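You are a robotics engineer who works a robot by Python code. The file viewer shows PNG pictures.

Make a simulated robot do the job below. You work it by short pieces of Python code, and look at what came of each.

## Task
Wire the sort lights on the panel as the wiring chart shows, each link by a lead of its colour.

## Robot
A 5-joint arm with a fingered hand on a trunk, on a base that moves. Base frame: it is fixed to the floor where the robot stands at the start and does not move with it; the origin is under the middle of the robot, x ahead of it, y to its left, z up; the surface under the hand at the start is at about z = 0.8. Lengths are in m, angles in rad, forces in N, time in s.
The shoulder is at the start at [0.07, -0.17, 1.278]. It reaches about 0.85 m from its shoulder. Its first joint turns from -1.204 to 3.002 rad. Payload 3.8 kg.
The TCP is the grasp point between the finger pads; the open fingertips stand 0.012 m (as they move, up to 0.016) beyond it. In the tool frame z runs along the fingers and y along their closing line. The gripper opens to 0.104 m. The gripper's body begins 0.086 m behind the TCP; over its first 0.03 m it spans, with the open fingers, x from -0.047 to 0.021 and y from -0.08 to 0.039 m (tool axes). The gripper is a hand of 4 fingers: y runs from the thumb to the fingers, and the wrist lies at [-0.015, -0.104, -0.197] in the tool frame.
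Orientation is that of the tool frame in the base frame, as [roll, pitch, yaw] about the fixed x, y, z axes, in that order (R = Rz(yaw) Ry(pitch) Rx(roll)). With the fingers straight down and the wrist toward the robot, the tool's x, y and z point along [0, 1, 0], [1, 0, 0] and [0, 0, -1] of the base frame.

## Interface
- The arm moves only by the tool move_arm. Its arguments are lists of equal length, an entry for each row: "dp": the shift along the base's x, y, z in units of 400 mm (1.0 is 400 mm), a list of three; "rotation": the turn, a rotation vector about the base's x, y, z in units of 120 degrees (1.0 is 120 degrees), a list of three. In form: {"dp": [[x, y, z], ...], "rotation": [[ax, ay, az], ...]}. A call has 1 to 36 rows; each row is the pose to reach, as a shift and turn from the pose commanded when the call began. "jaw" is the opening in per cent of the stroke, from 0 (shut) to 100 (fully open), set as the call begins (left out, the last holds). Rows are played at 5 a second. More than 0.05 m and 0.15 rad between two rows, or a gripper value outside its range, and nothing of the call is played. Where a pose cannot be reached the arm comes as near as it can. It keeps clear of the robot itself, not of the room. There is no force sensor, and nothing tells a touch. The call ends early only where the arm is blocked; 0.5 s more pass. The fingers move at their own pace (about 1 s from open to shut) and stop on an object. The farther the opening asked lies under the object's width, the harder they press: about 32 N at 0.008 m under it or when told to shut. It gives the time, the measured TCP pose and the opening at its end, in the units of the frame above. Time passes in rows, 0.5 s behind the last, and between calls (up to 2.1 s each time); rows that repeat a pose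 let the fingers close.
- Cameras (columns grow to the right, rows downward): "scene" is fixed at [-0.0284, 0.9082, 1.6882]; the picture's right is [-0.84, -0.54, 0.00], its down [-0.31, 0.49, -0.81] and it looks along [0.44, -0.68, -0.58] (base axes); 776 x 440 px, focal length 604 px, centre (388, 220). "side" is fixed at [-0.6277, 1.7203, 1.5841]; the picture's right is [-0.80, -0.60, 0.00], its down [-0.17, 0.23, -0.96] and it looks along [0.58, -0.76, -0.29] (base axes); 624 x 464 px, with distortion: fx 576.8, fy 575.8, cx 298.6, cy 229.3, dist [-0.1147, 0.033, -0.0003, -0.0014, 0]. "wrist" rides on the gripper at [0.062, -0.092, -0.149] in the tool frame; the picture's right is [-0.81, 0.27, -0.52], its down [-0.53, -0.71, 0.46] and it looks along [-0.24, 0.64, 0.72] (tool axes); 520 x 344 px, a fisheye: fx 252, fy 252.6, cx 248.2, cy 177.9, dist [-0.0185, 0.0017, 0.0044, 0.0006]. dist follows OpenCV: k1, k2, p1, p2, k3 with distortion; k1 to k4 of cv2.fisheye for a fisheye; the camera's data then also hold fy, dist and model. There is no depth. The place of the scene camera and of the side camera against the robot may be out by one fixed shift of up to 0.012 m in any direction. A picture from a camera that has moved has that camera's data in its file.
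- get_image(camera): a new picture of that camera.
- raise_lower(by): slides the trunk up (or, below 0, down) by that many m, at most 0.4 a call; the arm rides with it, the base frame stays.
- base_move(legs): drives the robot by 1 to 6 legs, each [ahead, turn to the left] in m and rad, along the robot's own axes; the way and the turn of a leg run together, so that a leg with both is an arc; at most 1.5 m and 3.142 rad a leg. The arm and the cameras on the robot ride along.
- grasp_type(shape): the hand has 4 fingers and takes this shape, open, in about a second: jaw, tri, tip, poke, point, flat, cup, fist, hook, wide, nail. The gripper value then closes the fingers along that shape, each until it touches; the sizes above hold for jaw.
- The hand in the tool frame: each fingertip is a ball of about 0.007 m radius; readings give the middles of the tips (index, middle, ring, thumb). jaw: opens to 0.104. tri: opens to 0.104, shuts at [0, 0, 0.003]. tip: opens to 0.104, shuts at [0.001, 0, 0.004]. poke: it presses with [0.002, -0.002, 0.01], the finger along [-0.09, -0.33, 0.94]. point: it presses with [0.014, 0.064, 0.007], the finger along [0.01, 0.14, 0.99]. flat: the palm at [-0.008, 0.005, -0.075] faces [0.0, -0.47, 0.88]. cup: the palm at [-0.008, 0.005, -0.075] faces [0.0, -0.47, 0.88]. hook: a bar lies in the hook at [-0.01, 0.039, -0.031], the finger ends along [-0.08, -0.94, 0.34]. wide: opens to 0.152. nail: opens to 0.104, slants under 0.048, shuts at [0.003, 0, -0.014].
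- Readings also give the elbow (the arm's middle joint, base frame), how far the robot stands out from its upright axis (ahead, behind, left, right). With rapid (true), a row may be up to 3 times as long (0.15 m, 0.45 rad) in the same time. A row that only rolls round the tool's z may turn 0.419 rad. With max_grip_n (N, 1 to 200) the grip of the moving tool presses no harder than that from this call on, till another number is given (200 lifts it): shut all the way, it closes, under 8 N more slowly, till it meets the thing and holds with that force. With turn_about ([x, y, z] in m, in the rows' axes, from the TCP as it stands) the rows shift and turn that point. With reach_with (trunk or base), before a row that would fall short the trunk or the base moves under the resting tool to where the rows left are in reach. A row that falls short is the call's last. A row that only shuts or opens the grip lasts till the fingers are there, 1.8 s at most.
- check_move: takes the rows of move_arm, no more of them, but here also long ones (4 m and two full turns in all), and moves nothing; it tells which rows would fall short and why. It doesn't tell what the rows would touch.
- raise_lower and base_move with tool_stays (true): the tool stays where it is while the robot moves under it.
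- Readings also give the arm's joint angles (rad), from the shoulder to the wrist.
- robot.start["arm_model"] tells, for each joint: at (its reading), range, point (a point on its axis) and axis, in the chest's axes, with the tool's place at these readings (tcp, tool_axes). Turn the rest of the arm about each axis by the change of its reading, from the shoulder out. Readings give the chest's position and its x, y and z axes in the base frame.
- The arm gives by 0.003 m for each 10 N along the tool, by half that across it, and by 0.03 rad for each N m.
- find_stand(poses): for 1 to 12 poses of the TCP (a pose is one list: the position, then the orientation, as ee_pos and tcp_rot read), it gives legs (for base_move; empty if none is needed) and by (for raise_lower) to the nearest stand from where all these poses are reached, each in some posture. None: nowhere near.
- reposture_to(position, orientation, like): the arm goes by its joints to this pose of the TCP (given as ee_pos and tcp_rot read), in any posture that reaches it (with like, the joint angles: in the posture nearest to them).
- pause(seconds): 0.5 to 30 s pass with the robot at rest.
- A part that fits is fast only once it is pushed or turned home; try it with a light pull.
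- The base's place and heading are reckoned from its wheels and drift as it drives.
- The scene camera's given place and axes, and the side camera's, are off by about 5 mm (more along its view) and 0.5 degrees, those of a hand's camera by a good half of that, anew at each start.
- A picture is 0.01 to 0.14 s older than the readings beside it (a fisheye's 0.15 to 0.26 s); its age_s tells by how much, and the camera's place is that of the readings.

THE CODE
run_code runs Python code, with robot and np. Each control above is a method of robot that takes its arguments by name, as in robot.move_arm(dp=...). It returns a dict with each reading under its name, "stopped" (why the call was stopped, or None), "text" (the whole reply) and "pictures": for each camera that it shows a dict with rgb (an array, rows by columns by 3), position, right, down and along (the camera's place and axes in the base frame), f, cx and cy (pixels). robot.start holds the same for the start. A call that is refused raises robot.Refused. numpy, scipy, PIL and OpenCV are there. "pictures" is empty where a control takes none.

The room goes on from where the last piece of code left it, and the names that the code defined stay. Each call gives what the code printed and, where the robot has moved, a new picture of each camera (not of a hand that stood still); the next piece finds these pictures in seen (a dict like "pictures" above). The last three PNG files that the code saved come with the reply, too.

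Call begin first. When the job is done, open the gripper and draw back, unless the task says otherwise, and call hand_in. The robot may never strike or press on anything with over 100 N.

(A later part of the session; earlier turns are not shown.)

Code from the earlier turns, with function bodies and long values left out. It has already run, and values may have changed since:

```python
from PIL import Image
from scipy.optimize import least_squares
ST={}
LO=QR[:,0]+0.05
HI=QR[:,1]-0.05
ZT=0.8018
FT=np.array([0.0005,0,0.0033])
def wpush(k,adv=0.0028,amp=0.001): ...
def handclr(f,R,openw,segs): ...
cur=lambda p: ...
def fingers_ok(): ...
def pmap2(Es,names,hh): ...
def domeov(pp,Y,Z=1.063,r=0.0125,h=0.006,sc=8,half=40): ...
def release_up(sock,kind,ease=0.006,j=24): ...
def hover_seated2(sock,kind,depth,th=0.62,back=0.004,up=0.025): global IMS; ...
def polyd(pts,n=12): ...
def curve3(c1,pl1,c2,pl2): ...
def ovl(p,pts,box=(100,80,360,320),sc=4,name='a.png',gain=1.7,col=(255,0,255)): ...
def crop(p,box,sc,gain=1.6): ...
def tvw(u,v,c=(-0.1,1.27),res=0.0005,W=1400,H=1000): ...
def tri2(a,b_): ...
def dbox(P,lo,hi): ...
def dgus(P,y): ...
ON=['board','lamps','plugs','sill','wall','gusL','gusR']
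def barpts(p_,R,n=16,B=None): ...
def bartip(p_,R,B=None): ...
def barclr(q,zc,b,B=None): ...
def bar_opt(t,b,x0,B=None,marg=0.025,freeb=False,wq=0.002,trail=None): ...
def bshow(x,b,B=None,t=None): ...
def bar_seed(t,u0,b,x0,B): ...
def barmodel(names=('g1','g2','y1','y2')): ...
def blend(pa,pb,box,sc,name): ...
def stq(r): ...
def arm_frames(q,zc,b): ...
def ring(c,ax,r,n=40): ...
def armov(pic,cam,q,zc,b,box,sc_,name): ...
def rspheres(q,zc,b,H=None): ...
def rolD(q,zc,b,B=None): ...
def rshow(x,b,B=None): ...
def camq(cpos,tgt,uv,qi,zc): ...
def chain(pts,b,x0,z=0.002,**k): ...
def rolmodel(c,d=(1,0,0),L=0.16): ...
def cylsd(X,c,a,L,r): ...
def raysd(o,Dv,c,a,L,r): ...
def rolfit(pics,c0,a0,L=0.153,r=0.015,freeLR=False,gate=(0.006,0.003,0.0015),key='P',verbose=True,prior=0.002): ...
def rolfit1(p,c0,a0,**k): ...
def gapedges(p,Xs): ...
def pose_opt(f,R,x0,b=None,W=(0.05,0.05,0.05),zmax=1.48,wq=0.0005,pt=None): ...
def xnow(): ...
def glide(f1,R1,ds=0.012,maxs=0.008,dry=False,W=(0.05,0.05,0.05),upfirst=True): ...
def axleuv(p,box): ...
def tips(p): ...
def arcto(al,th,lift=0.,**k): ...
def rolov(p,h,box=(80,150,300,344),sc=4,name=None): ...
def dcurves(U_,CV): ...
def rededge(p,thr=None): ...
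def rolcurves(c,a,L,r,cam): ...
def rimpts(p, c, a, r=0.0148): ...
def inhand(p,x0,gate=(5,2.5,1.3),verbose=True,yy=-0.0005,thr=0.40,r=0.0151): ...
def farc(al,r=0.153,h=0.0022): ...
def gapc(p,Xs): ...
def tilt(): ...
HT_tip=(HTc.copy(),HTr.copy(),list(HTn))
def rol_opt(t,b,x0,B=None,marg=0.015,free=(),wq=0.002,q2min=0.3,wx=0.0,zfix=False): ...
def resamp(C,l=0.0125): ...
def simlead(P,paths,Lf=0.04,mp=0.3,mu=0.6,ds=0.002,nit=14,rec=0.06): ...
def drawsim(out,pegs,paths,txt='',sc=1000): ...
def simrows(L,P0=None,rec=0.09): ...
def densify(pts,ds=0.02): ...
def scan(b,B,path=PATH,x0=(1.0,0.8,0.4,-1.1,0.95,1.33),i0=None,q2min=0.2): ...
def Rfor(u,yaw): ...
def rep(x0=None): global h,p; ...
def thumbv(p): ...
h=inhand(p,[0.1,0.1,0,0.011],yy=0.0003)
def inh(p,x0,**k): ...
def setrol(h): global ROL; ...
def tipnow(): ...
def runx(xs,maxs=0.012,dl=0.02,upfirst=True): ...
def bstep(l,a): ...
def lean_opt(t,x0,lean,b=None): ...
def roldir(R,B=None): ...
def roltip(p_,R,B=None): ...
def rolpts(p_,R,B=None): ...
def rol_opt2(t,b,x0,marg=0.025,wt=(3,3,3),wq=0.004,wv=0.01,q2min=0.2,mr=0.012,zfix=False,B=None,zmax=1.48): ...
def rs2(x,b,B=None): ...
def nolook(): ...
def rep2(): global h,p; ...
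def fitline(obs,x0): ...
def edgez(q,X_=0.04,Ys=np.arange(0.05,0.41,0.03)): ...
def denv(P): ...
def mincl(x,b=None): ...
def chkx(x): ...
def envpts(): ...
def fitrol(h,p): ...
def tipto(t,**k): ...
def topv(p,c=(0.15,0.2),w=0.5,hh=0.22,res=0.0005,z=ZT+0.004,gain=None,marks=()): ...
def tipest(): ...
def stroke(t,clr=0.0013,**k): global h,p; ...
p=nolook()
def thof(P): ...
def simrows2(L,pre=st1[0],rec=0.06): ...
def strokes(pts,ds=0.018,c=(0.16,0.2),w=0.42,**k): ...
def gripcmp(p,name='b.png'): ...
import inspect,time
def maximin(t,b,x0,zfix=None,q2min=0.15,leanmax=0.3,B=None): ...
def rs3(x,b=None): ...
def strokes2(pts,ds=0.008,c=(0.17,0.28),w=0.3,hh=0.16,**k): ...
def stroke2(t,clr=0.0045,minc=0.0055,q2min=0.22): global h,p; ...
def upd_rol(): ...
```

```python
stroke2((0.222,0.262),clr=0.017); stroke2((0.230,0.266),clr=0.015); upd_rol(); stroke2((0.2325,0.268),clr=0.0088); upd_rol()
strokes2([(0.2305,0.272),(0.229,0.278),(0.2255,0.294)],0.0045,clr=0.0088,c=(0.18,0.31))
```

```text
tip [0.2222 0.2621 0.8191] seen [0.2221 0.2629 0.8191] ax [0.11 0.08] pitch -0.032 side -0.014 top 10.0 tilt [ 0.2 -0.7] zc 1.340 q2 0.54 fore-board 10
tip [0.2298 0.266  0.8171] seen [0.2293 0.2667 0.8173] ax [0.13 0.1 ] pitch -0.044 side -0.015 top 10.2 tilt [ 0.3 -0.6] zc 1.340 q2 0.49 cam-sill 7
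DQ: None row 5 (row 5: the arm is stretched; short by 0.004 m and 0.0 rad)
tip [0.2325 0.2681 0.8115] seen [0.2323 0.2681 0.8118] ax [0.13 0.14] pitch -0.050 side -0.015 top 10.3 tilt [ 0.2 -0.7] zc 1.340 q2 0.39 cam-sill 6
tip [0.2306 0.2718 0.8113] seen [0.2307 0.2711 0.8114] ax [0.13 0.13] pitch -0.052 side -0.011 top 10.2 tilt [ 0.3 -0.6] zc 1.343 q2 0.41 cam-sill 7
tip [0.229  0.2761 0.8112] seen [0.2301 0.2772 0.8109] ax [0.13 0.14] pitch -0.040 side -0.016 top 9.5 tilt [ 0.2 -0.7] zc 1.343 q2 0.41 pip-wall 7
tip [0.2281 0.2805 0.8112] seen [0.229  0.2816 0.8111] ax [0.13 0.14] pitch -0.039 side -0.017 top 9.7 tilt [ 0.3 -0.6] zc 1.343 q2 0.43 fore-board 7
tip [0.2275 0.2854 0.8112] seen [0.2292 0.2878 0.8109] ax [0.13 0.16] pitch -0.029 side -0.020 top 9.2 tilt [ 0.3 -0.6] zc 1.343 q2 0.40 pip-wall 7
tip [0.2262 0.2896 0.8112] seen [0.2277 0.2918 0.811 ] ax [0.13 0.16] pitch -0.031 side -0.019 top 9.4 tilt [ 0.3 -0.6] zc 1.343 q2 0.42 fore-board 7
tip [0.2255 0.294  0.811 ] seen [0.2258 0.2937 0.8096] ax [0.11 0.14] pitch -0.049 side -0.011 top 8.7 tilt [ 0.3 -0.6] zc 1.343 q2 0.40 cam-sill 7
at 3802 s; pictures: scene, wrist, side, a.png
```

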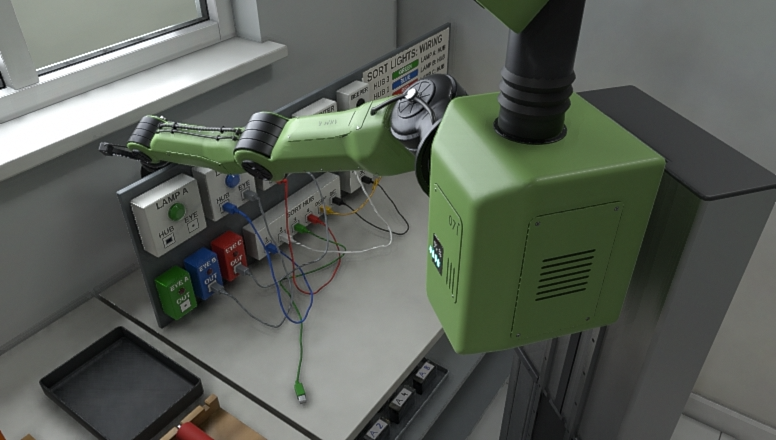

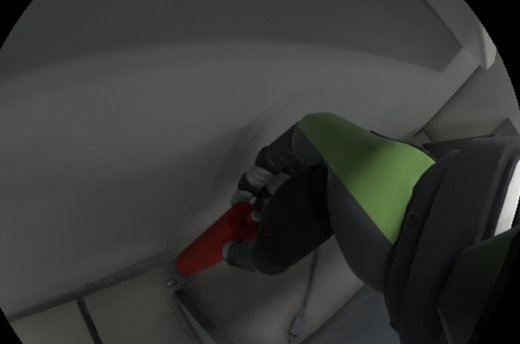

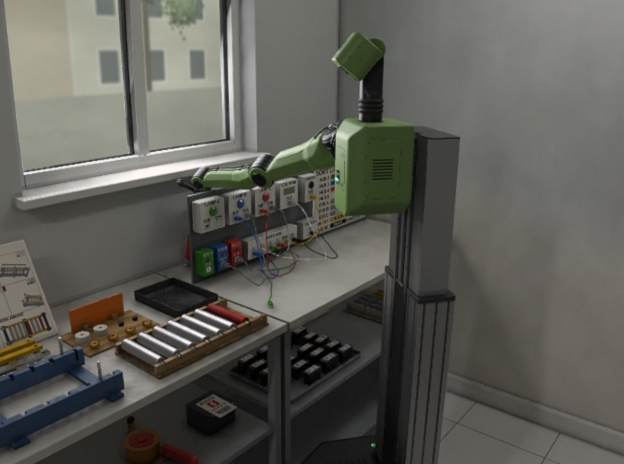

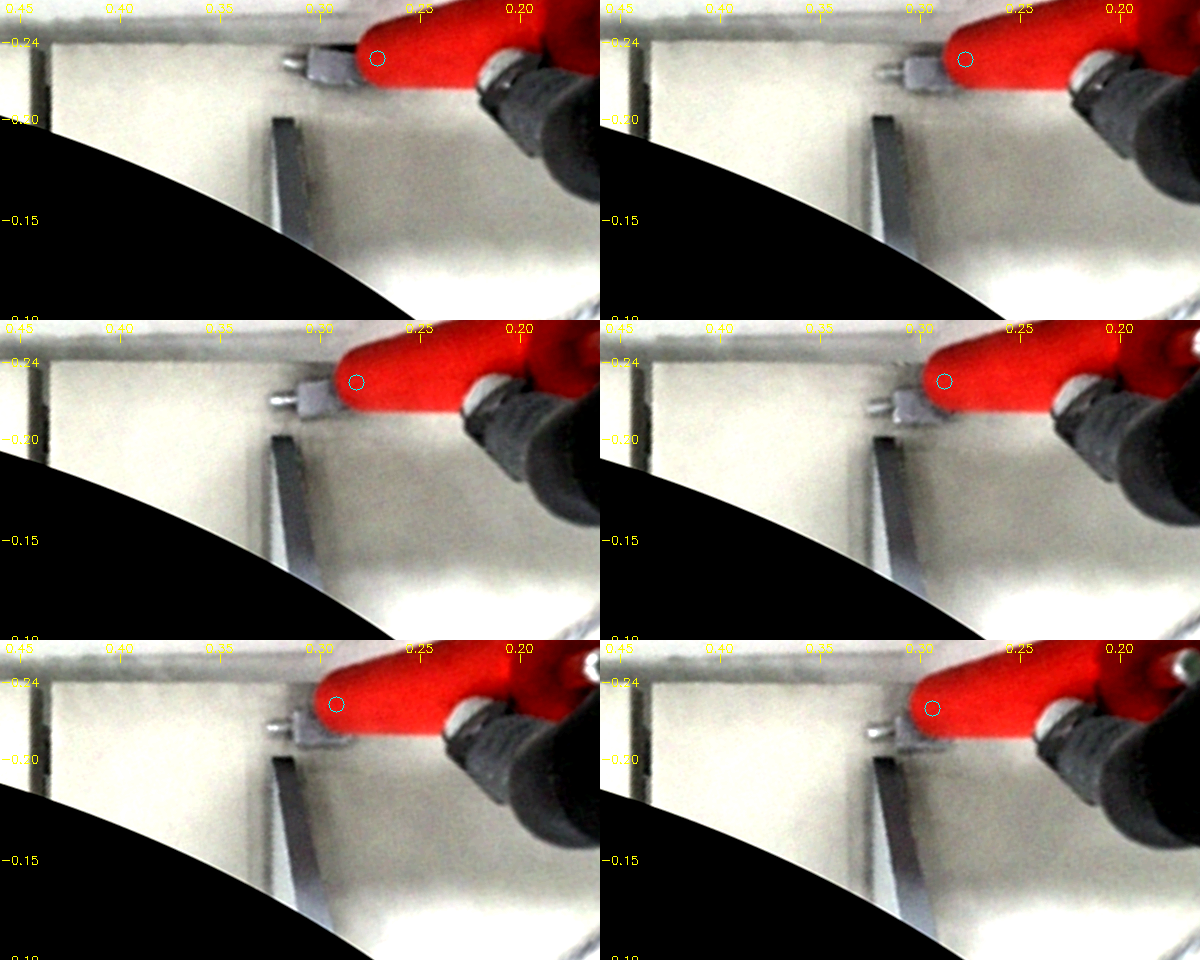

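```python
stroke2((0.227,0.286),clr=0.011); stroke2((0.222,0.275),clr=0.017); stroke2((0.212,0.266),clr=0.017); upd_rol()
Image.fromarray(topv(p,c=(0.17,0.28),w=0.26,hh=0.2,res=0.00025,marks=[h['tw']],z=ZT+0.008)).save('a.png')
```

```text
tip [0.2272 0.2864 0.8132] seen [0.2271 0.2867 0.8132] ax [0.12 0.13] pitch -0.046 side -0.017 top 10.0 tilt [ 0.2 -0.7] zc 1.343 q2 0.46 fore-board 7
tip [0.222  0.275  0.8191] seen [0.2219 0.2753 0.819 ] ax [0.11 0.09] pitch -0.037 side -0.018 top 10.0 tilt [ 0.2 -0.6] zc 1.343 q2 0.55 fore-board 10
tip [0.212  0.2658 0.8188] seen [0.2115 0.2651 0.8181] ax [0.08 0.06] pitch -0.030 side -0.015 top 9.4 tilt [ 0.2 -0.6] zc 1.339 q2 0.56 fore-board 11
at 3806 s; pictures: scene, wrist, side, a.png
```

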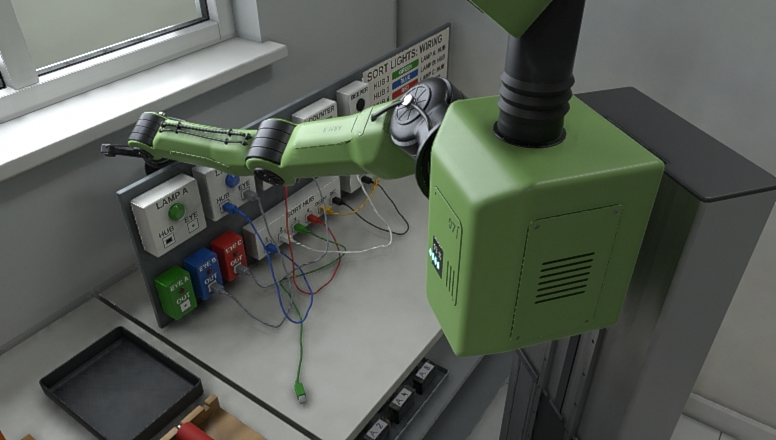

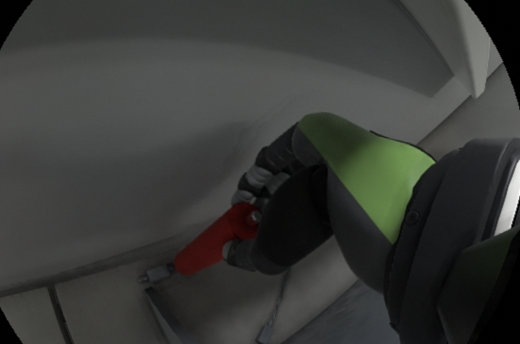

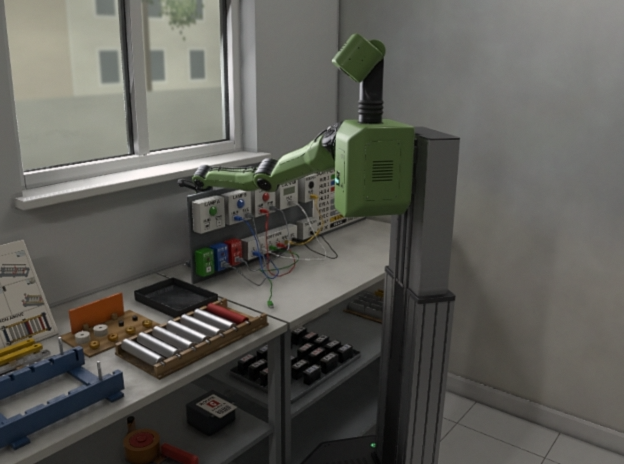

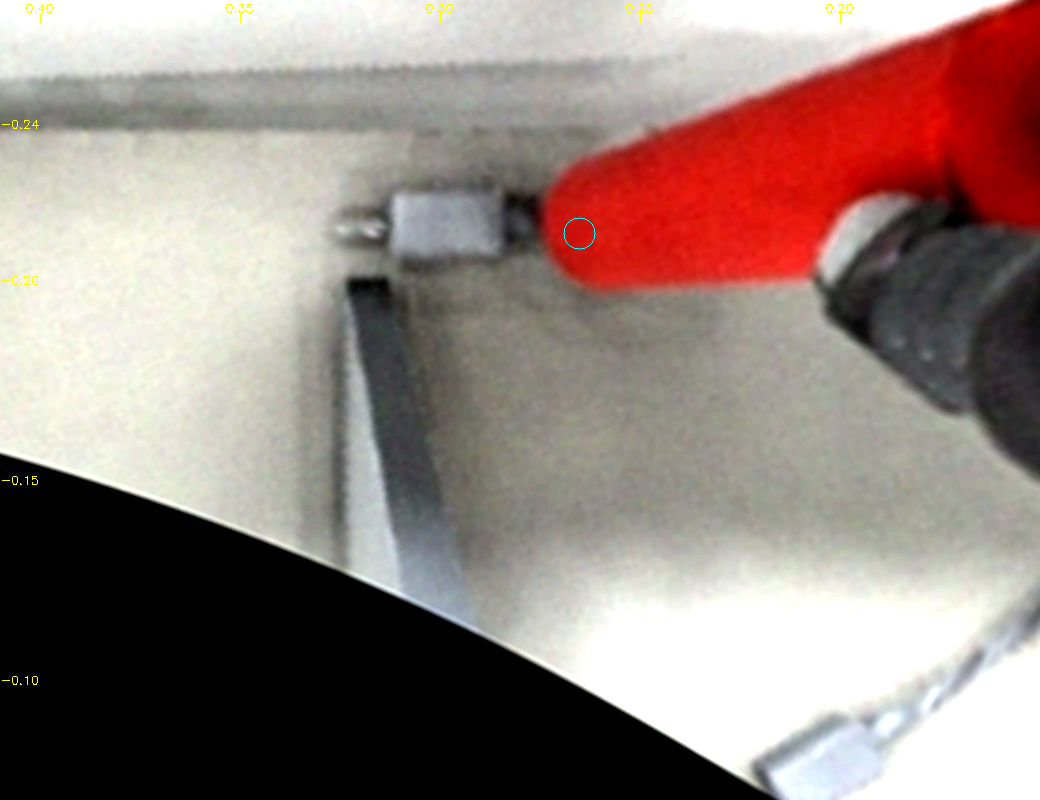

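```python
stroke2((0.212,0.275),clr=0.013); stroke2((0.212,0.277),clr=0.0102); upd_rol()
strokes2([(0.2125,0.285),(0.2135,0.301)],0.004,clr=0.0102,c=(0.18,0.32))
```

```text
tip [0.2123 0.2746 0.8153] seen [0.2125 0.275  0.8152] ax [0.07 0.09] pitch -0.031 side -0.015 top 9.8 tilt [ 0.3 -0.6] zc 1.339 q2 0.49 fore-board 11
tip [0.2122 0.2774 0.8123] seen [0.2124 0.2759 0.812 ] ax [0.07 0.09] pitch -0.041 side -0.006 top 9.8 tilt [ 0.1 -0.4] zc 1.342 q2 0.44 cam-sill 10
tip [0.2122 0.2796 0.8126] seen [0.2129 0.2773 0.8117] ax [0.08 0.08] pitch -0.049 side 0.009 top 9.3 tilt [ 0.1 -0.4] zc 1.342 q2 0.46 cam-sill 11
tip [0.2123 0.2831 0.8122] seen [0.2113 0.2796 0.8111] ax [0.07 0.07] pitch -0.062 side 0.007 top 9.2 tilt [ 0.2 -0.6] zc 1.342 q2 0.46 pip-wall 11
tip [0.2128 0.2866 0.8124] seen [0.2104 0.2827 0.8117] ax [0.06 0.07] pitch -0.073 side 0.003 top 9.8 tilt [ 0.1 -0.5] zc 1.342 q2 0.48 cam-sill 11
tip [0.2128 0.2898 0.8125] seen [0.2138 0.2884 0.8119] ax [0.08 0.09] pitch -0.046 side 0.005 top 9.5 tilt [ 0.  -0.4] zc 1.340 q2 0.48 pip-wall 11
tip [0.2131 0.2936 0.8126] seen [0.214  0.2882 0.8121] ax [0.08 0.07] pitch -0.065 side 0.024 top 9.9 tilt [-0.1 -0.3] zc 1.340 q2 0.49 cam-sill 10
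tip [0.213  0.2968 0.8123] seen [0.2147 0.2888 0.812 ] ax [0.09 0.05] pitch -0.072 side 0.041 top 10.1 tilt [-0.3 -0.1] zc 1.340 q2 0.51 fore-board 10
STOP
at 3818 s; pictures: scene, wrist, side, a.png
```

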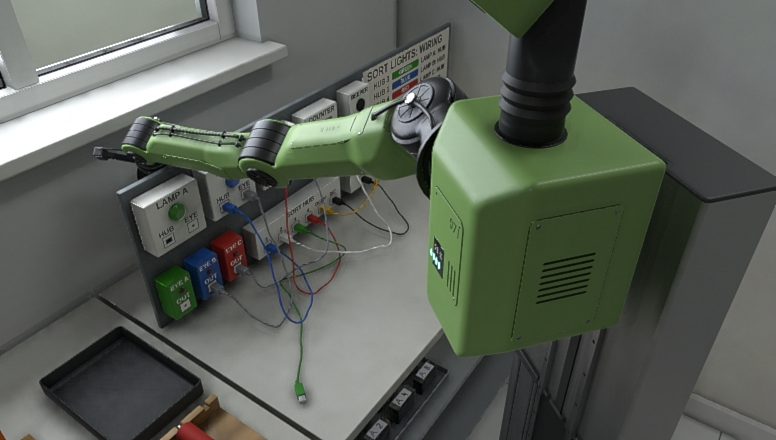

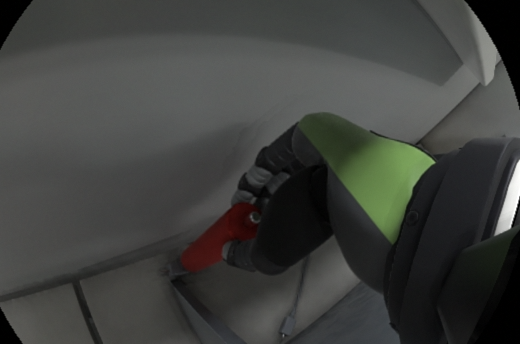

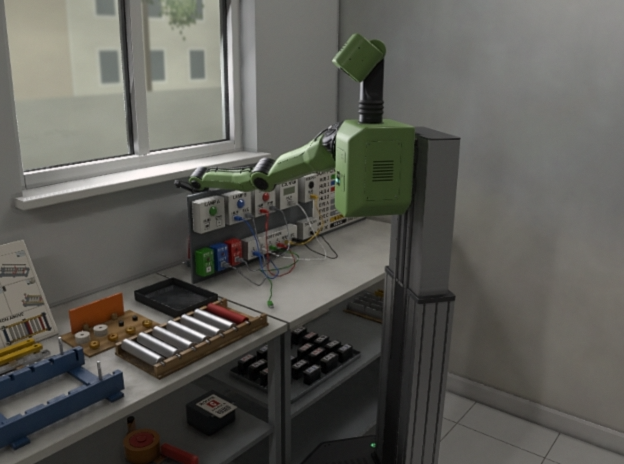

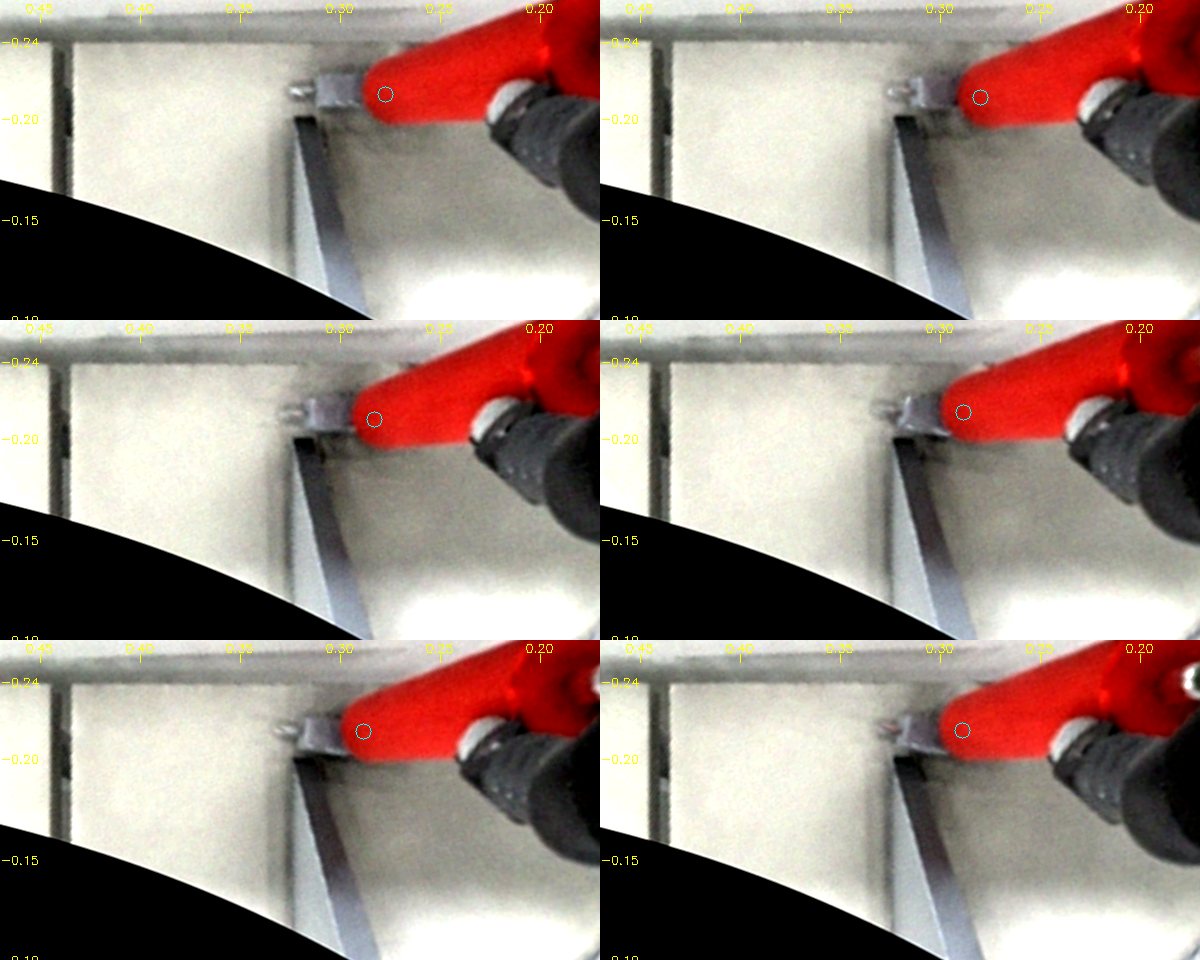

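```python
stroke2((0.213,0.291),clr=0.0125); stroke2((0.213,0.289),clr=0.017); stroke2((0.210,0.276),clr=0.018); upd_rol()
Image.fromarray(topv(p,c=(0.17,0.29),w=0.26,hh=0.2,res=0.00025,marks=[h['tw']],z=ZT+0.008)).save('a.png')
print(ST['r']['grip_width'], np.array(ST['r']['fingertips'])*1000)
```

```text
tip [0.213  0.2915 0.8143] seen [0.2134 0.2942 0.814 ] ax [0.08 0.11] pitch -0.030 side -0.017 top 9.5 tilt [ 0.3 -0.6] zc 1.341 q2 0.50 pip-wall 11
tip [0.2128 0.2891 0.8191] seen [0.2129 0.2913 0.8187] ax [0.09 0.09] pitch -0.032 side -0.016 top 9.5 tilt [ 0.2 -0.6] zc 1.341 q2 0.57 fore-board 12
tip [0.2097 0.2764 0.82  ] seen [0.2087 0.2757 0.8189] ax [0.07 0.06] pitch -0.046 side -0.008 top 9.0 tilt [ 0.2 -0.6] zc 1.341 q2 0.58 cam-sill 14
0.0226 [[  9.7  16.5   3.6]
 [ -8.6  16.9   4.2]
 [-24.9  -4.6 -66.5]
 [ -1.  -21.8   3.2]]
at 3822 s; pictures: scene, wrist, side, a.png
```

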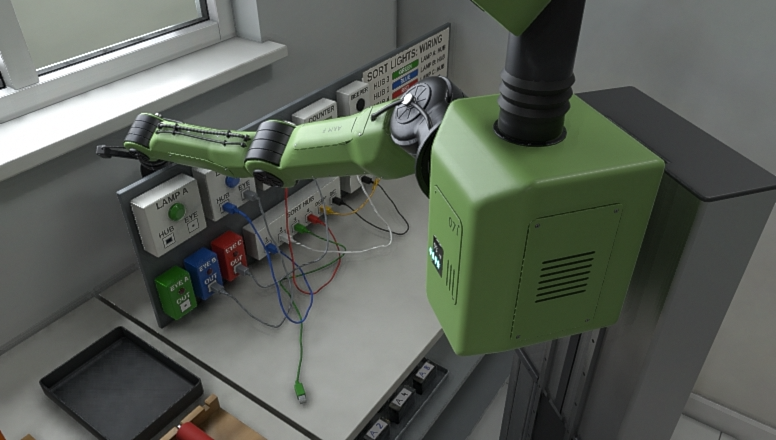

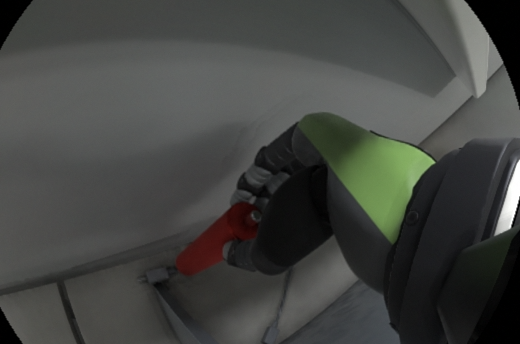

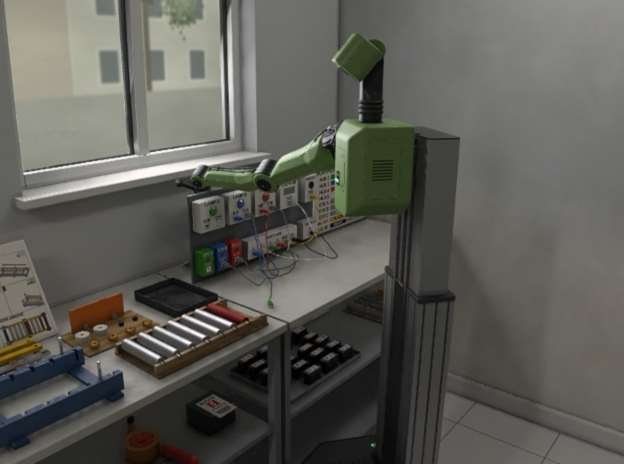

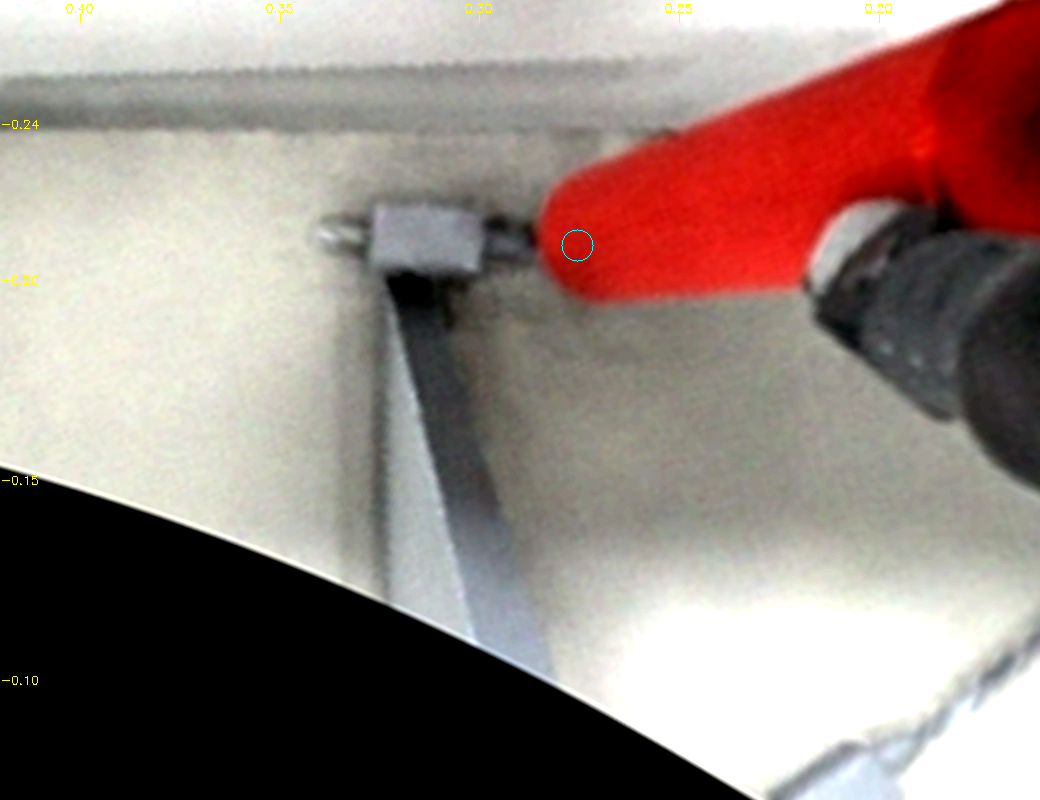

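```python
stroke2((0.2105,0.290),clr=0.015); stroke2((0.2105,0.292),clr=0.0122); upd_rol()
strokes2([(0.211,0.322)],0.005,clr=0.0122,c=(0.18,0.33))
```

```text
tip [0.2107 0.2901 0.817 ] seen [0.2118 0.2917 0.8166] ax [0.08 0.09] pitch -0.040 side -0.010 top 9.4 tilt [ 0.3 -0.6] zc 1.341 q2 0.55 fore-board 12
tip [0.2103 0.292  0.8143] seen [0.2113 0.293  0.8137] ax [0.07 0.1 ] pitch -0.046 side -0.007 top 9.3 tilt [ 0.3 -0.6] zc 1.341 q2 0.50 cam-sill 10
tip [0.211  0.2977 0.8141] seen [0.2098 0.2968 0.8134] ax [0.07 0.09] pitch -0.057 side -0.008 top 9.5 tilt [ 0.3 -0.6] zc 1.340 q2 0.51 fore-board 11
tip [0.2112 0.3023 0.8143] seen [0.2093 0.2998 0.8132] ax [0.06 0.09] pitch -0.071 side -0.004 top 9.3 tilt [ 0.3 -0.6] zc 1.340 q2 0.52 fore-board 11
tip [0.2109 0.3073 0.8144] seen [0.2108 0.3049 0.8135] ax [0.07 0.1 ] pitch -0.058 side 0.004 top 9.4 tilt [ 0.2 -0.6] zc 1.340 q2 0.51 fore-board 12
tip [0.2111 0.3124 0.8144] seen [0.2096 0.308  0.8137] ax [0.06 0.09] pitch -0.076 side 0.007 top 9.8 tilt [ 0.1 -0.4] zc 1.340 q2 0.49 pip-wall 10
tip [0.2112 0.317  0.8143] seen [0.2081 0.3129 0.8135] ax [0.06 0.09] pitch -0.083 side -0.001 top 9.9 tilt [ 0.2 -0.5] zc 1.340 q2 0.53 fore-board 12
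tip [0.2111 0.3221 0.8142] seen [0.2076 0.3177 0.813 ] ax [0.05 0.1 ] pitch -0.087 side -0.002 top 9.5 tilt [ 0.3 -0.6] zc 1.340 q2 0.51 cam-sill 12
at 3833 s; pictures: scene, wrist, side, a.png
```

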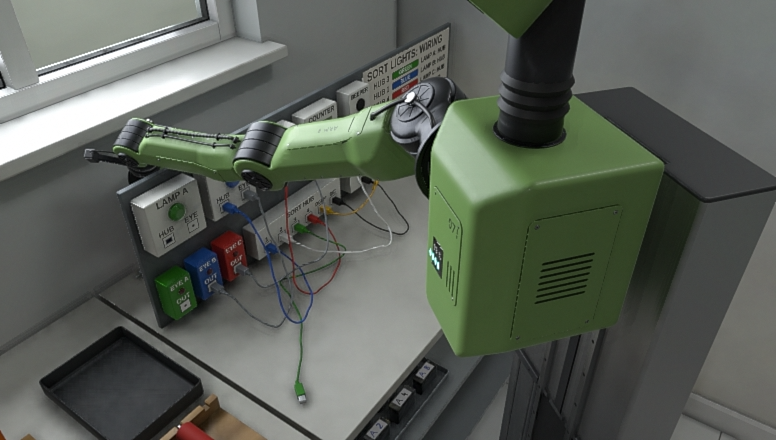

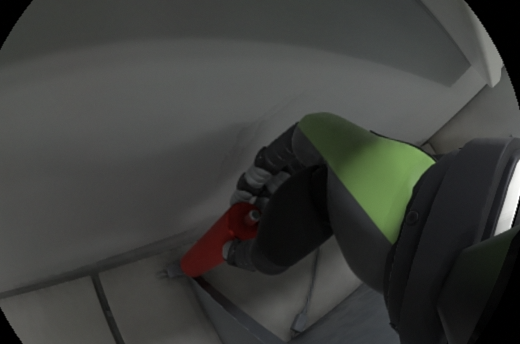

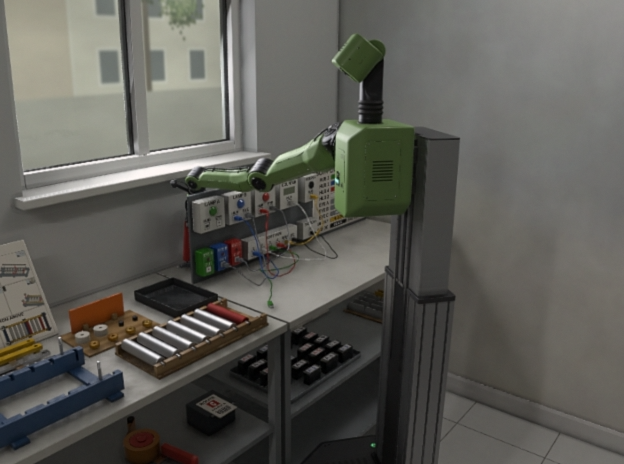

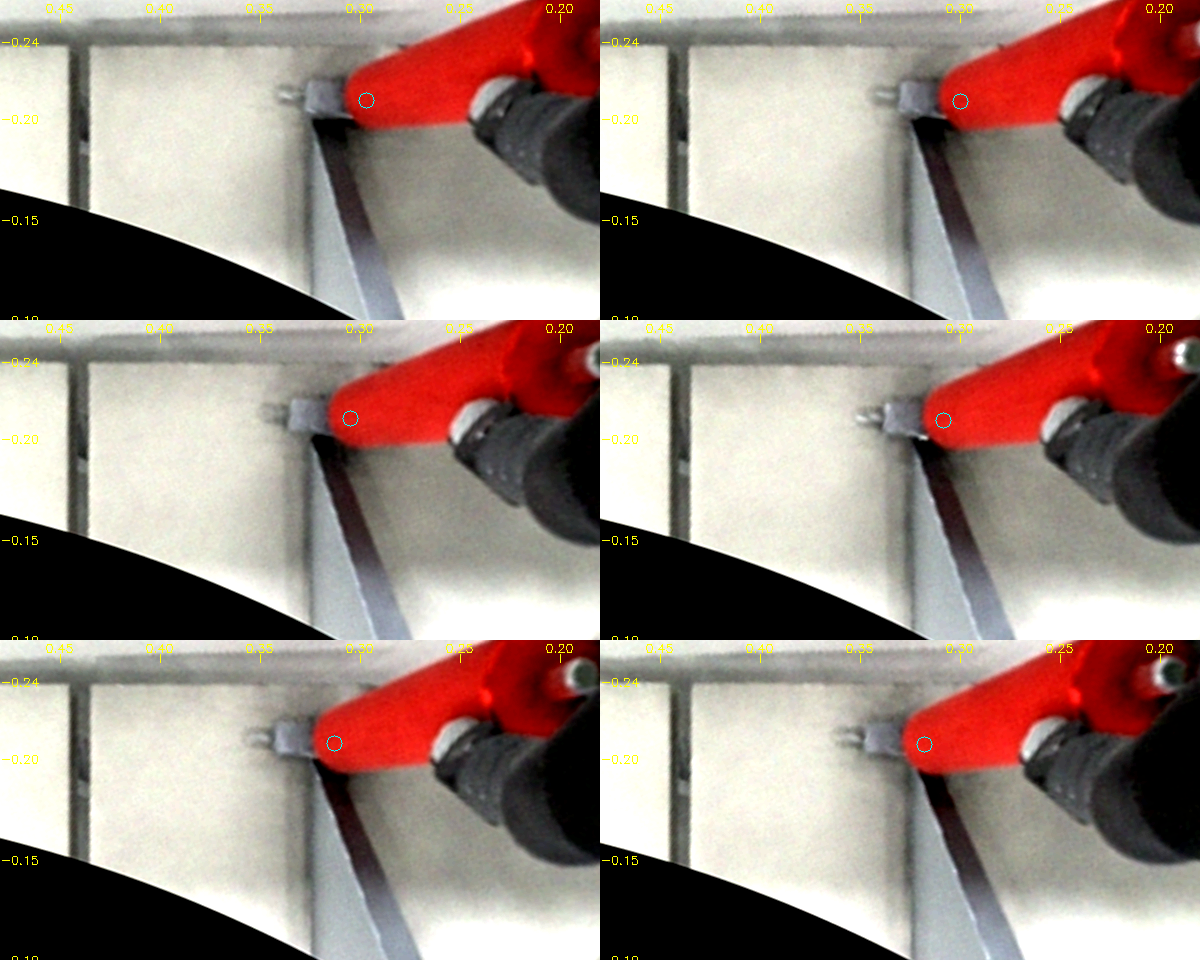

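```python
strokes2([(0.2135,0.334),(0.2135,0.354)],0.0055,clr=0.0127,c=(0.18,0.35))
```

```text
tip [0.2123 0.3272 0.8148] seen [0.2069 0.3217 0.8135] ax [0.05 0.1 ] pitch -0.100 side -0.004 top 9.7 tilt [ 0.2 -0.6] zc 1.340 q2 0.53 fore-board 11
tip [0.2135 0.3327 0.8146] seen [0.208  0.3275 0.8132] ax [0.04 0.11] pitch -0.101 side -0.005 top 9.5 tilt [ 0.1 -0.4] zc 1.340 q2 0.49 cam-sill 11
tip [0.2133 0.3379 0.8147] seen [0.2069 0.3291 0.8125] ax [0.04 0.09] pitch -0.126 side 0.008 top 9.2 tilt [-0.1 -0.3] zc 1.341 q2 0.51 fore-board 12
tip [0.2134 0.3434 0.8149] seen [0.2072 0.3318 0.8126] ax [0.04 0.08] pitch -0.137 side 0.022 top 9.4 tilt [-0.1 -0.3] zc 1.341 q2 0.52 fore-board 12
tip [0.2133 0.3486 0.8148] seen [0.2069 0.3377 0.8125] ax [0.04 0.09] pitch -0.139 side 0.018 top 9.4 tilt [-0.1 -0.3] zc 1.341 q2 0.49 pip-wall 12
tip [0.2135 0.3539 0.815 ] seen [0.2064 0.344  0.8125] ax [0.03 0.1 ] pitch -0.139 side 0.011 top 9.2 tilt [-0.1 -0.3] zc 1.341 q2 0.48 pip-wall 11
at 3842 s; pictures: scene, wrist, side, a.png
```

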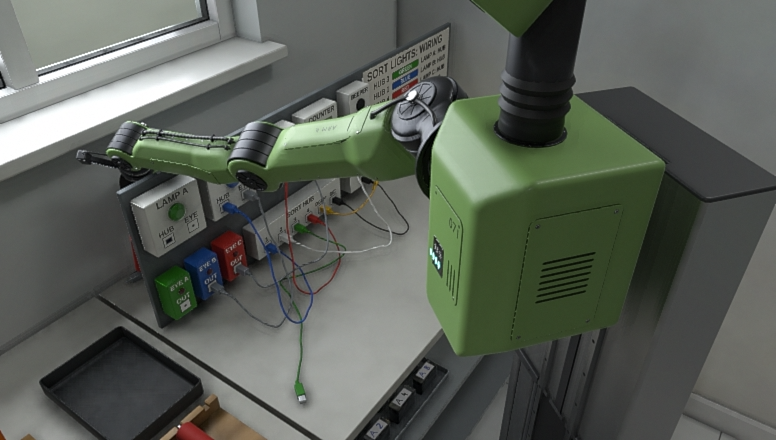

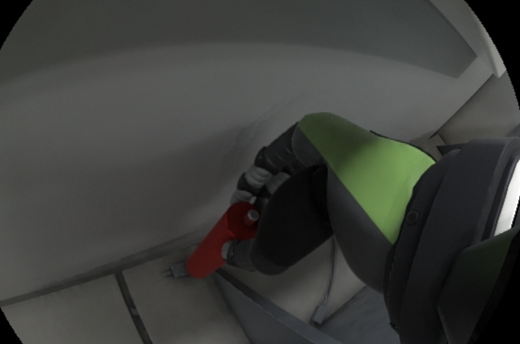

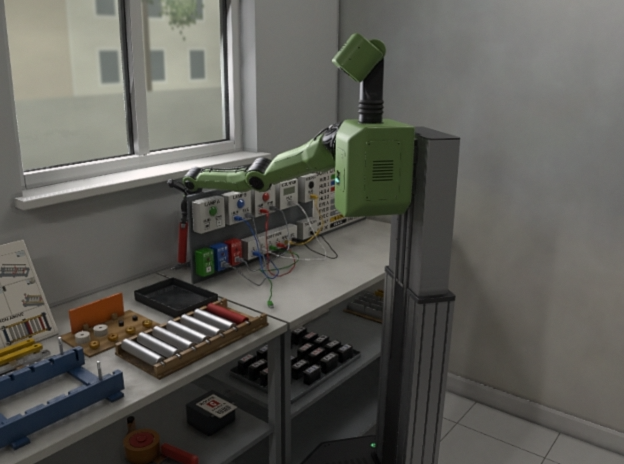

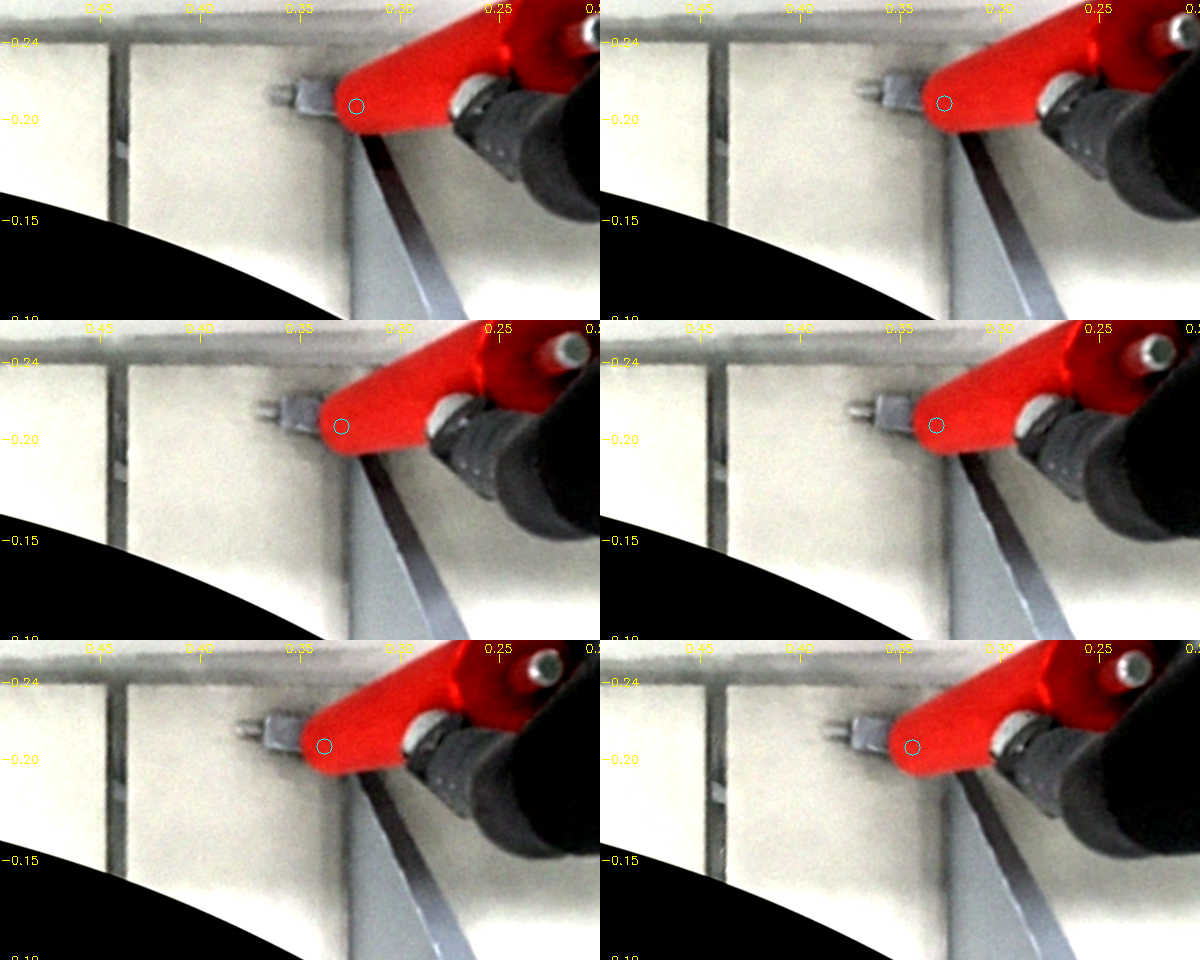

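```python
stroke2((0.2125,0.350),clr=0.0142); stroke2((0.2125,0.347),clr=0.019); stroke2((0.2125,0.338),clr=0.022); upd_rol()
Image.fromarray(topv(p,c=(0.15,0.33),w=0.36,hh=0.22,res=0.0003,marks=[h['tw']],z=ZT+0.008)).save('a.png')
print(ST['r']['grip_width'], np.array(ST['r']['fingertips'])*1000)
```

```text
tip [0.213  0.3501 0.816 ] seen [0.2104 0.3476 0.8143] ax [0.07 0.14] pitch -0.082 side -0.005 top 8.9 tilt [ 0.4 -0.7] zc 1.342 q2 0.51 fore-board 12
tip [0.2124 0.3473 0.8212] seen [0.2097 0.3456 0.8198] ax [0.07 0.14] pitch -0.079 side -0.010 top 9.1 tilt [ 0.3 -0.6] zc 1.342 q2 0.56 cam-sill 14
tip [0.2127 0.3382 0.8241] seen [0.2098 0.3382 0.8228] ax [0.08 0.13] pitch -0.071 side -0.019 top 9.0 tilt [ 0.3 -0.6] zc 1.342 q2 0.63 pip-wall 16
0.0218 [[  8.2  16.9   3.6]
 [ -8.1  16.9   4.9]
 [-24.9  -4.6 -66.5]
 [ -0.2 -23.7   2.9]]
at 3846 s; pictures: scene, wrist, side, a.png
```

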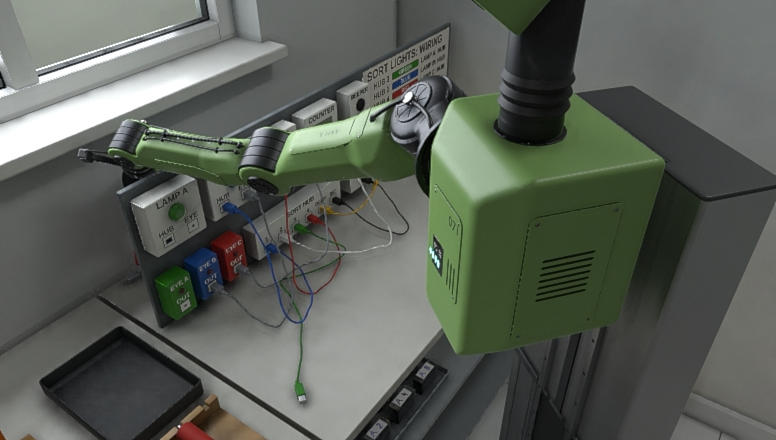

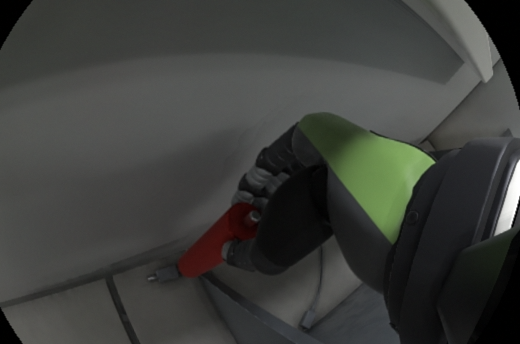

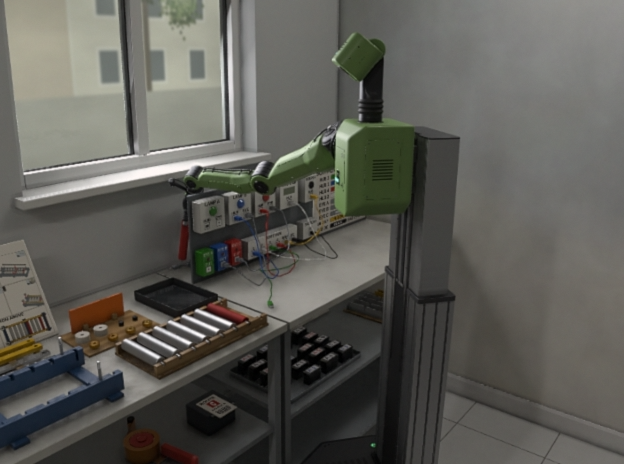

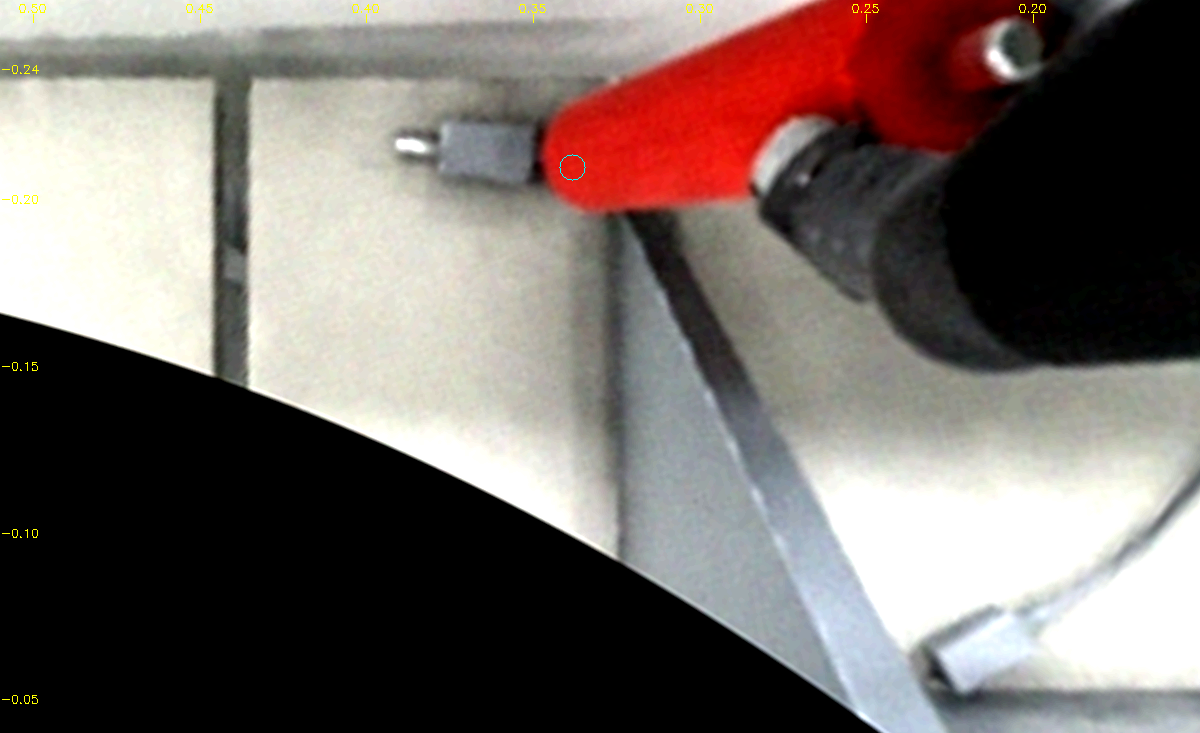

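```python
ON2=ON+['table','tray','bench2']
def denv2(P):
    D=denv(P)
    return np.vstack([D,(P[:,2]-ZT)[None],dbox(P,[-0.15,0.475,0.7],[0.105,0.665,0.835])[None],dbox(P,[-0.42,0.47,0.7],[-0.15,1.3,0.87])[None]])
TIPS_=('thumbtip','ftip','dip','thumb2')
def handD(q,zc,b):
    P,rad,nm,p_,R=rspheres(q,zc,b,HT_tip); D=denv2(P)-rad
    for j,n_ in enumerate(nm):
        if n_ in TIPS_: D[7,j]=0.1 if n_ in ('thumbtip','ftip') else D[7,j]+0.012
        if n_ in ('ring',): D[7,j]+=0.005
    return D,nm,p_,R
def far_opt(c,yaw,x0,Xb=-0.70,hr=(0.6,1.3),marg=0.02,wy=0.02,wr=0.02,bfix=None,up=0.0018):
    f=np.array([c[0],c[1],ZT+0.0065+up]); ax=np.array([np.cos(yaw),np.sin(yaw),0])
    def F(x):
        b=bfix if bfix is not None else np.array([Xb,x[6],x[7]]); D,nm,p_,R=handD(x[:5],x[5],b)
        return np.r_[3*(p_+R@FT-f),np.minimum(D.min(1)-marg,0),wy*(R[:,1]@ax),wr*R[2,1],0.0003*(x-x0)]
    lo=np.r_[LO,1.0,0.3,hr[0]];hi=np.r_[HI,1.44,1.3,hr[1]]; lo[2]=0.3
    o_=least_squares(F,np.clip(x0,lo+1e-4,hi-1e-4),bounds=(lo,hi),max_nfev=80); x=o_.x; b=bfix if bfix is not None else np.array([Xb,x[6],x[7]])
    D,nm,p_,R=handD(x[:5],x[5],b); k=np.argsort(D.min(1))[:3]
    s='q %s zc %.2f b %s err %.1f skew %.2f roll %.2f hand %s y %s | %s'%(x[:5].round(2),x[5],b.round(2),np.linalg.norm(p_+R@FT-f)*1e3,R[:,1]@ax,R[2,1],R[:,2].round(2),R[:2,1].round(2),' '.join('%s-%s %.0f'%(nm[D[i].argmin()],ON2[i],D[i].min()*1000) for i in k))
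    return x,o_.cost,s
rng=np.random.default_rng(0)
def far_best(c,yaw,n=14,**k):
    out=[]
    for i in range(n):
        x0=np.r_[rng.uniform(0.3,1.4),rng.uniform(0.3,1.3),rng.uniform(0.3,0.9),rng.uniform(-1.2,0.3),rng.uniform(-2.9,2.9),rng.uniform(1.05,1.3),rng.uniform(0.5,0.9),rng.uniform(0.6,1.3)]
        out.append(far_opt(c,yaw,x0,**k))
    out.sort(key=lambda t:t[1]); return out
t0=time.time()
for c_,yw in [((0.212,0.365),1.57),((0.212,0.40),1.57),((0.18,0.385),2.0),((0.15,0.385),2.3),((0.12,0.38),2.5)]:
    out=far_best(c_,yw); print(c_,yw,'%.0fs'%(time.time()-t0))
    for r_ in (out[0],out[3]): print('   %.5f'%r_[1],r_[2])
```

```text
(0.212, 0.365) 1.57 3s
   0.00016 q [ 0.37  1.2   0.5  -0.95  1.33] zc 1.10 b [-0.7   0.58  1.09] err 0.9 skew -0.63 roll 0.43 hand [ 0.28 -0.33 -0.9 ] y [ 0.64 -0.63] | pip-wall 13 thumb2-table 15 ring-gusL 18
   0.00022 q [ 0.6   1.12  0.44 -0.76 -0.03] zc 1.10 b [-0.7   0.58  1.02] err 2.3 skew 0.20 roll 0.01 hand [ 0.15 -0.74 -0.66] y [0.98 0.2 ] | pip-wall 2 cam-tray 14 fore-board 15
(0.212, 0.4) 1.57 8s
   0.00012 q [ 0.59  1.03  0.34 -0.51  0.01] zc 1.17 b [-0.7   0.61  0.98] err 1.5 skew 0.30 roll 0.08 hand [ 0.26 -0.66 -0.7 ] y [0.95 0.29] | pip-wall 7 cam-tray 17 wrist-board 17
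   0.00012 q [ 0.65  0.98  0.59 -0.71 -0.09] zc 1.12 b [-0.7   0.62  0.86] err 1.5 skew 0.29 roll 0.07 hand [ 0.26 -0.67 -0.7 ] y [0.95 0.29] | pip-wall 7 cam-tray 17 wrist-board 17
(0.18, 0.385) 2.0 15s
   0.00001 q [ 0.45  1.02  0.8  -1.02  0.08] zc 1.13 b [-0.7   0.54  0.97] err 0.2 skew -0.21 roll -0.02 hand [ 0.14 -0.73 -0.67] y [0.98 0.21] | pip-table 19 flange-board 19 cam-tray 20
   0.00001 q [ 0.37  1.05  0.74 -1.04  0.22] zc 1.15 b [-0.7   0.46  1.12] err 0.2 skew -0.21 roll -0.02 hand [ 0.14 -0.73 -0.67] y [0.98 0.21] | pip-table 19 flange-board 19 cam-tray 20
(0.15, 0.385) 2.3 19s
   0.00005 q [ 0.76  1.38  0.3  -1.62  2.1 ] zc 1.01 b [-0.7   0.53  1.3 ] err 0.3 skew -0.45 roll 0.06 hand [ 0.35 -0.19 -0.92] y [-0.37 -0.93] | knuckle-board 16 pip-gusL 19 thumb2-table 26
   0.00007 q [ 0.51  1.03  0.4  -0.67 -0.  ] zc 1.18 b [-0.7   0.71  0.87] err 0.4 skew -0.57 roll -0.07 hand [ 0.05 -0.75 -0.66] y [0.99 0.12] | pip-table 17 flange-board 18 cam-tray 21
(0.12, 0.38) 2.5 23s
   0.00017 q [ 0.85  0.98  0.42 -1.19 -0.06] zc 1.14 b [-0.7   0.62  0.87] err 0.7 skew -0.82 roll -0.27 hand [-0.27 -0.56 -0.78] y [ 0.96 -0.09] | pip-table 15 thumb3-board 17 thumb-lamps 30
   0.00017 q [ 0.94  1.1   0.39 -1.19 -0.14] zc 1.07 b [-0.7   0.7   0.85] err 0.5 skew -0.87 roll -0.22 hand [-0.27 -0.55 -0.79] y [ 0.96 -0.16] | thumb-board 17 pip-table 17 thumb-lamps 30
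at 3846 s; pictures: none, as the robot has not moved
```

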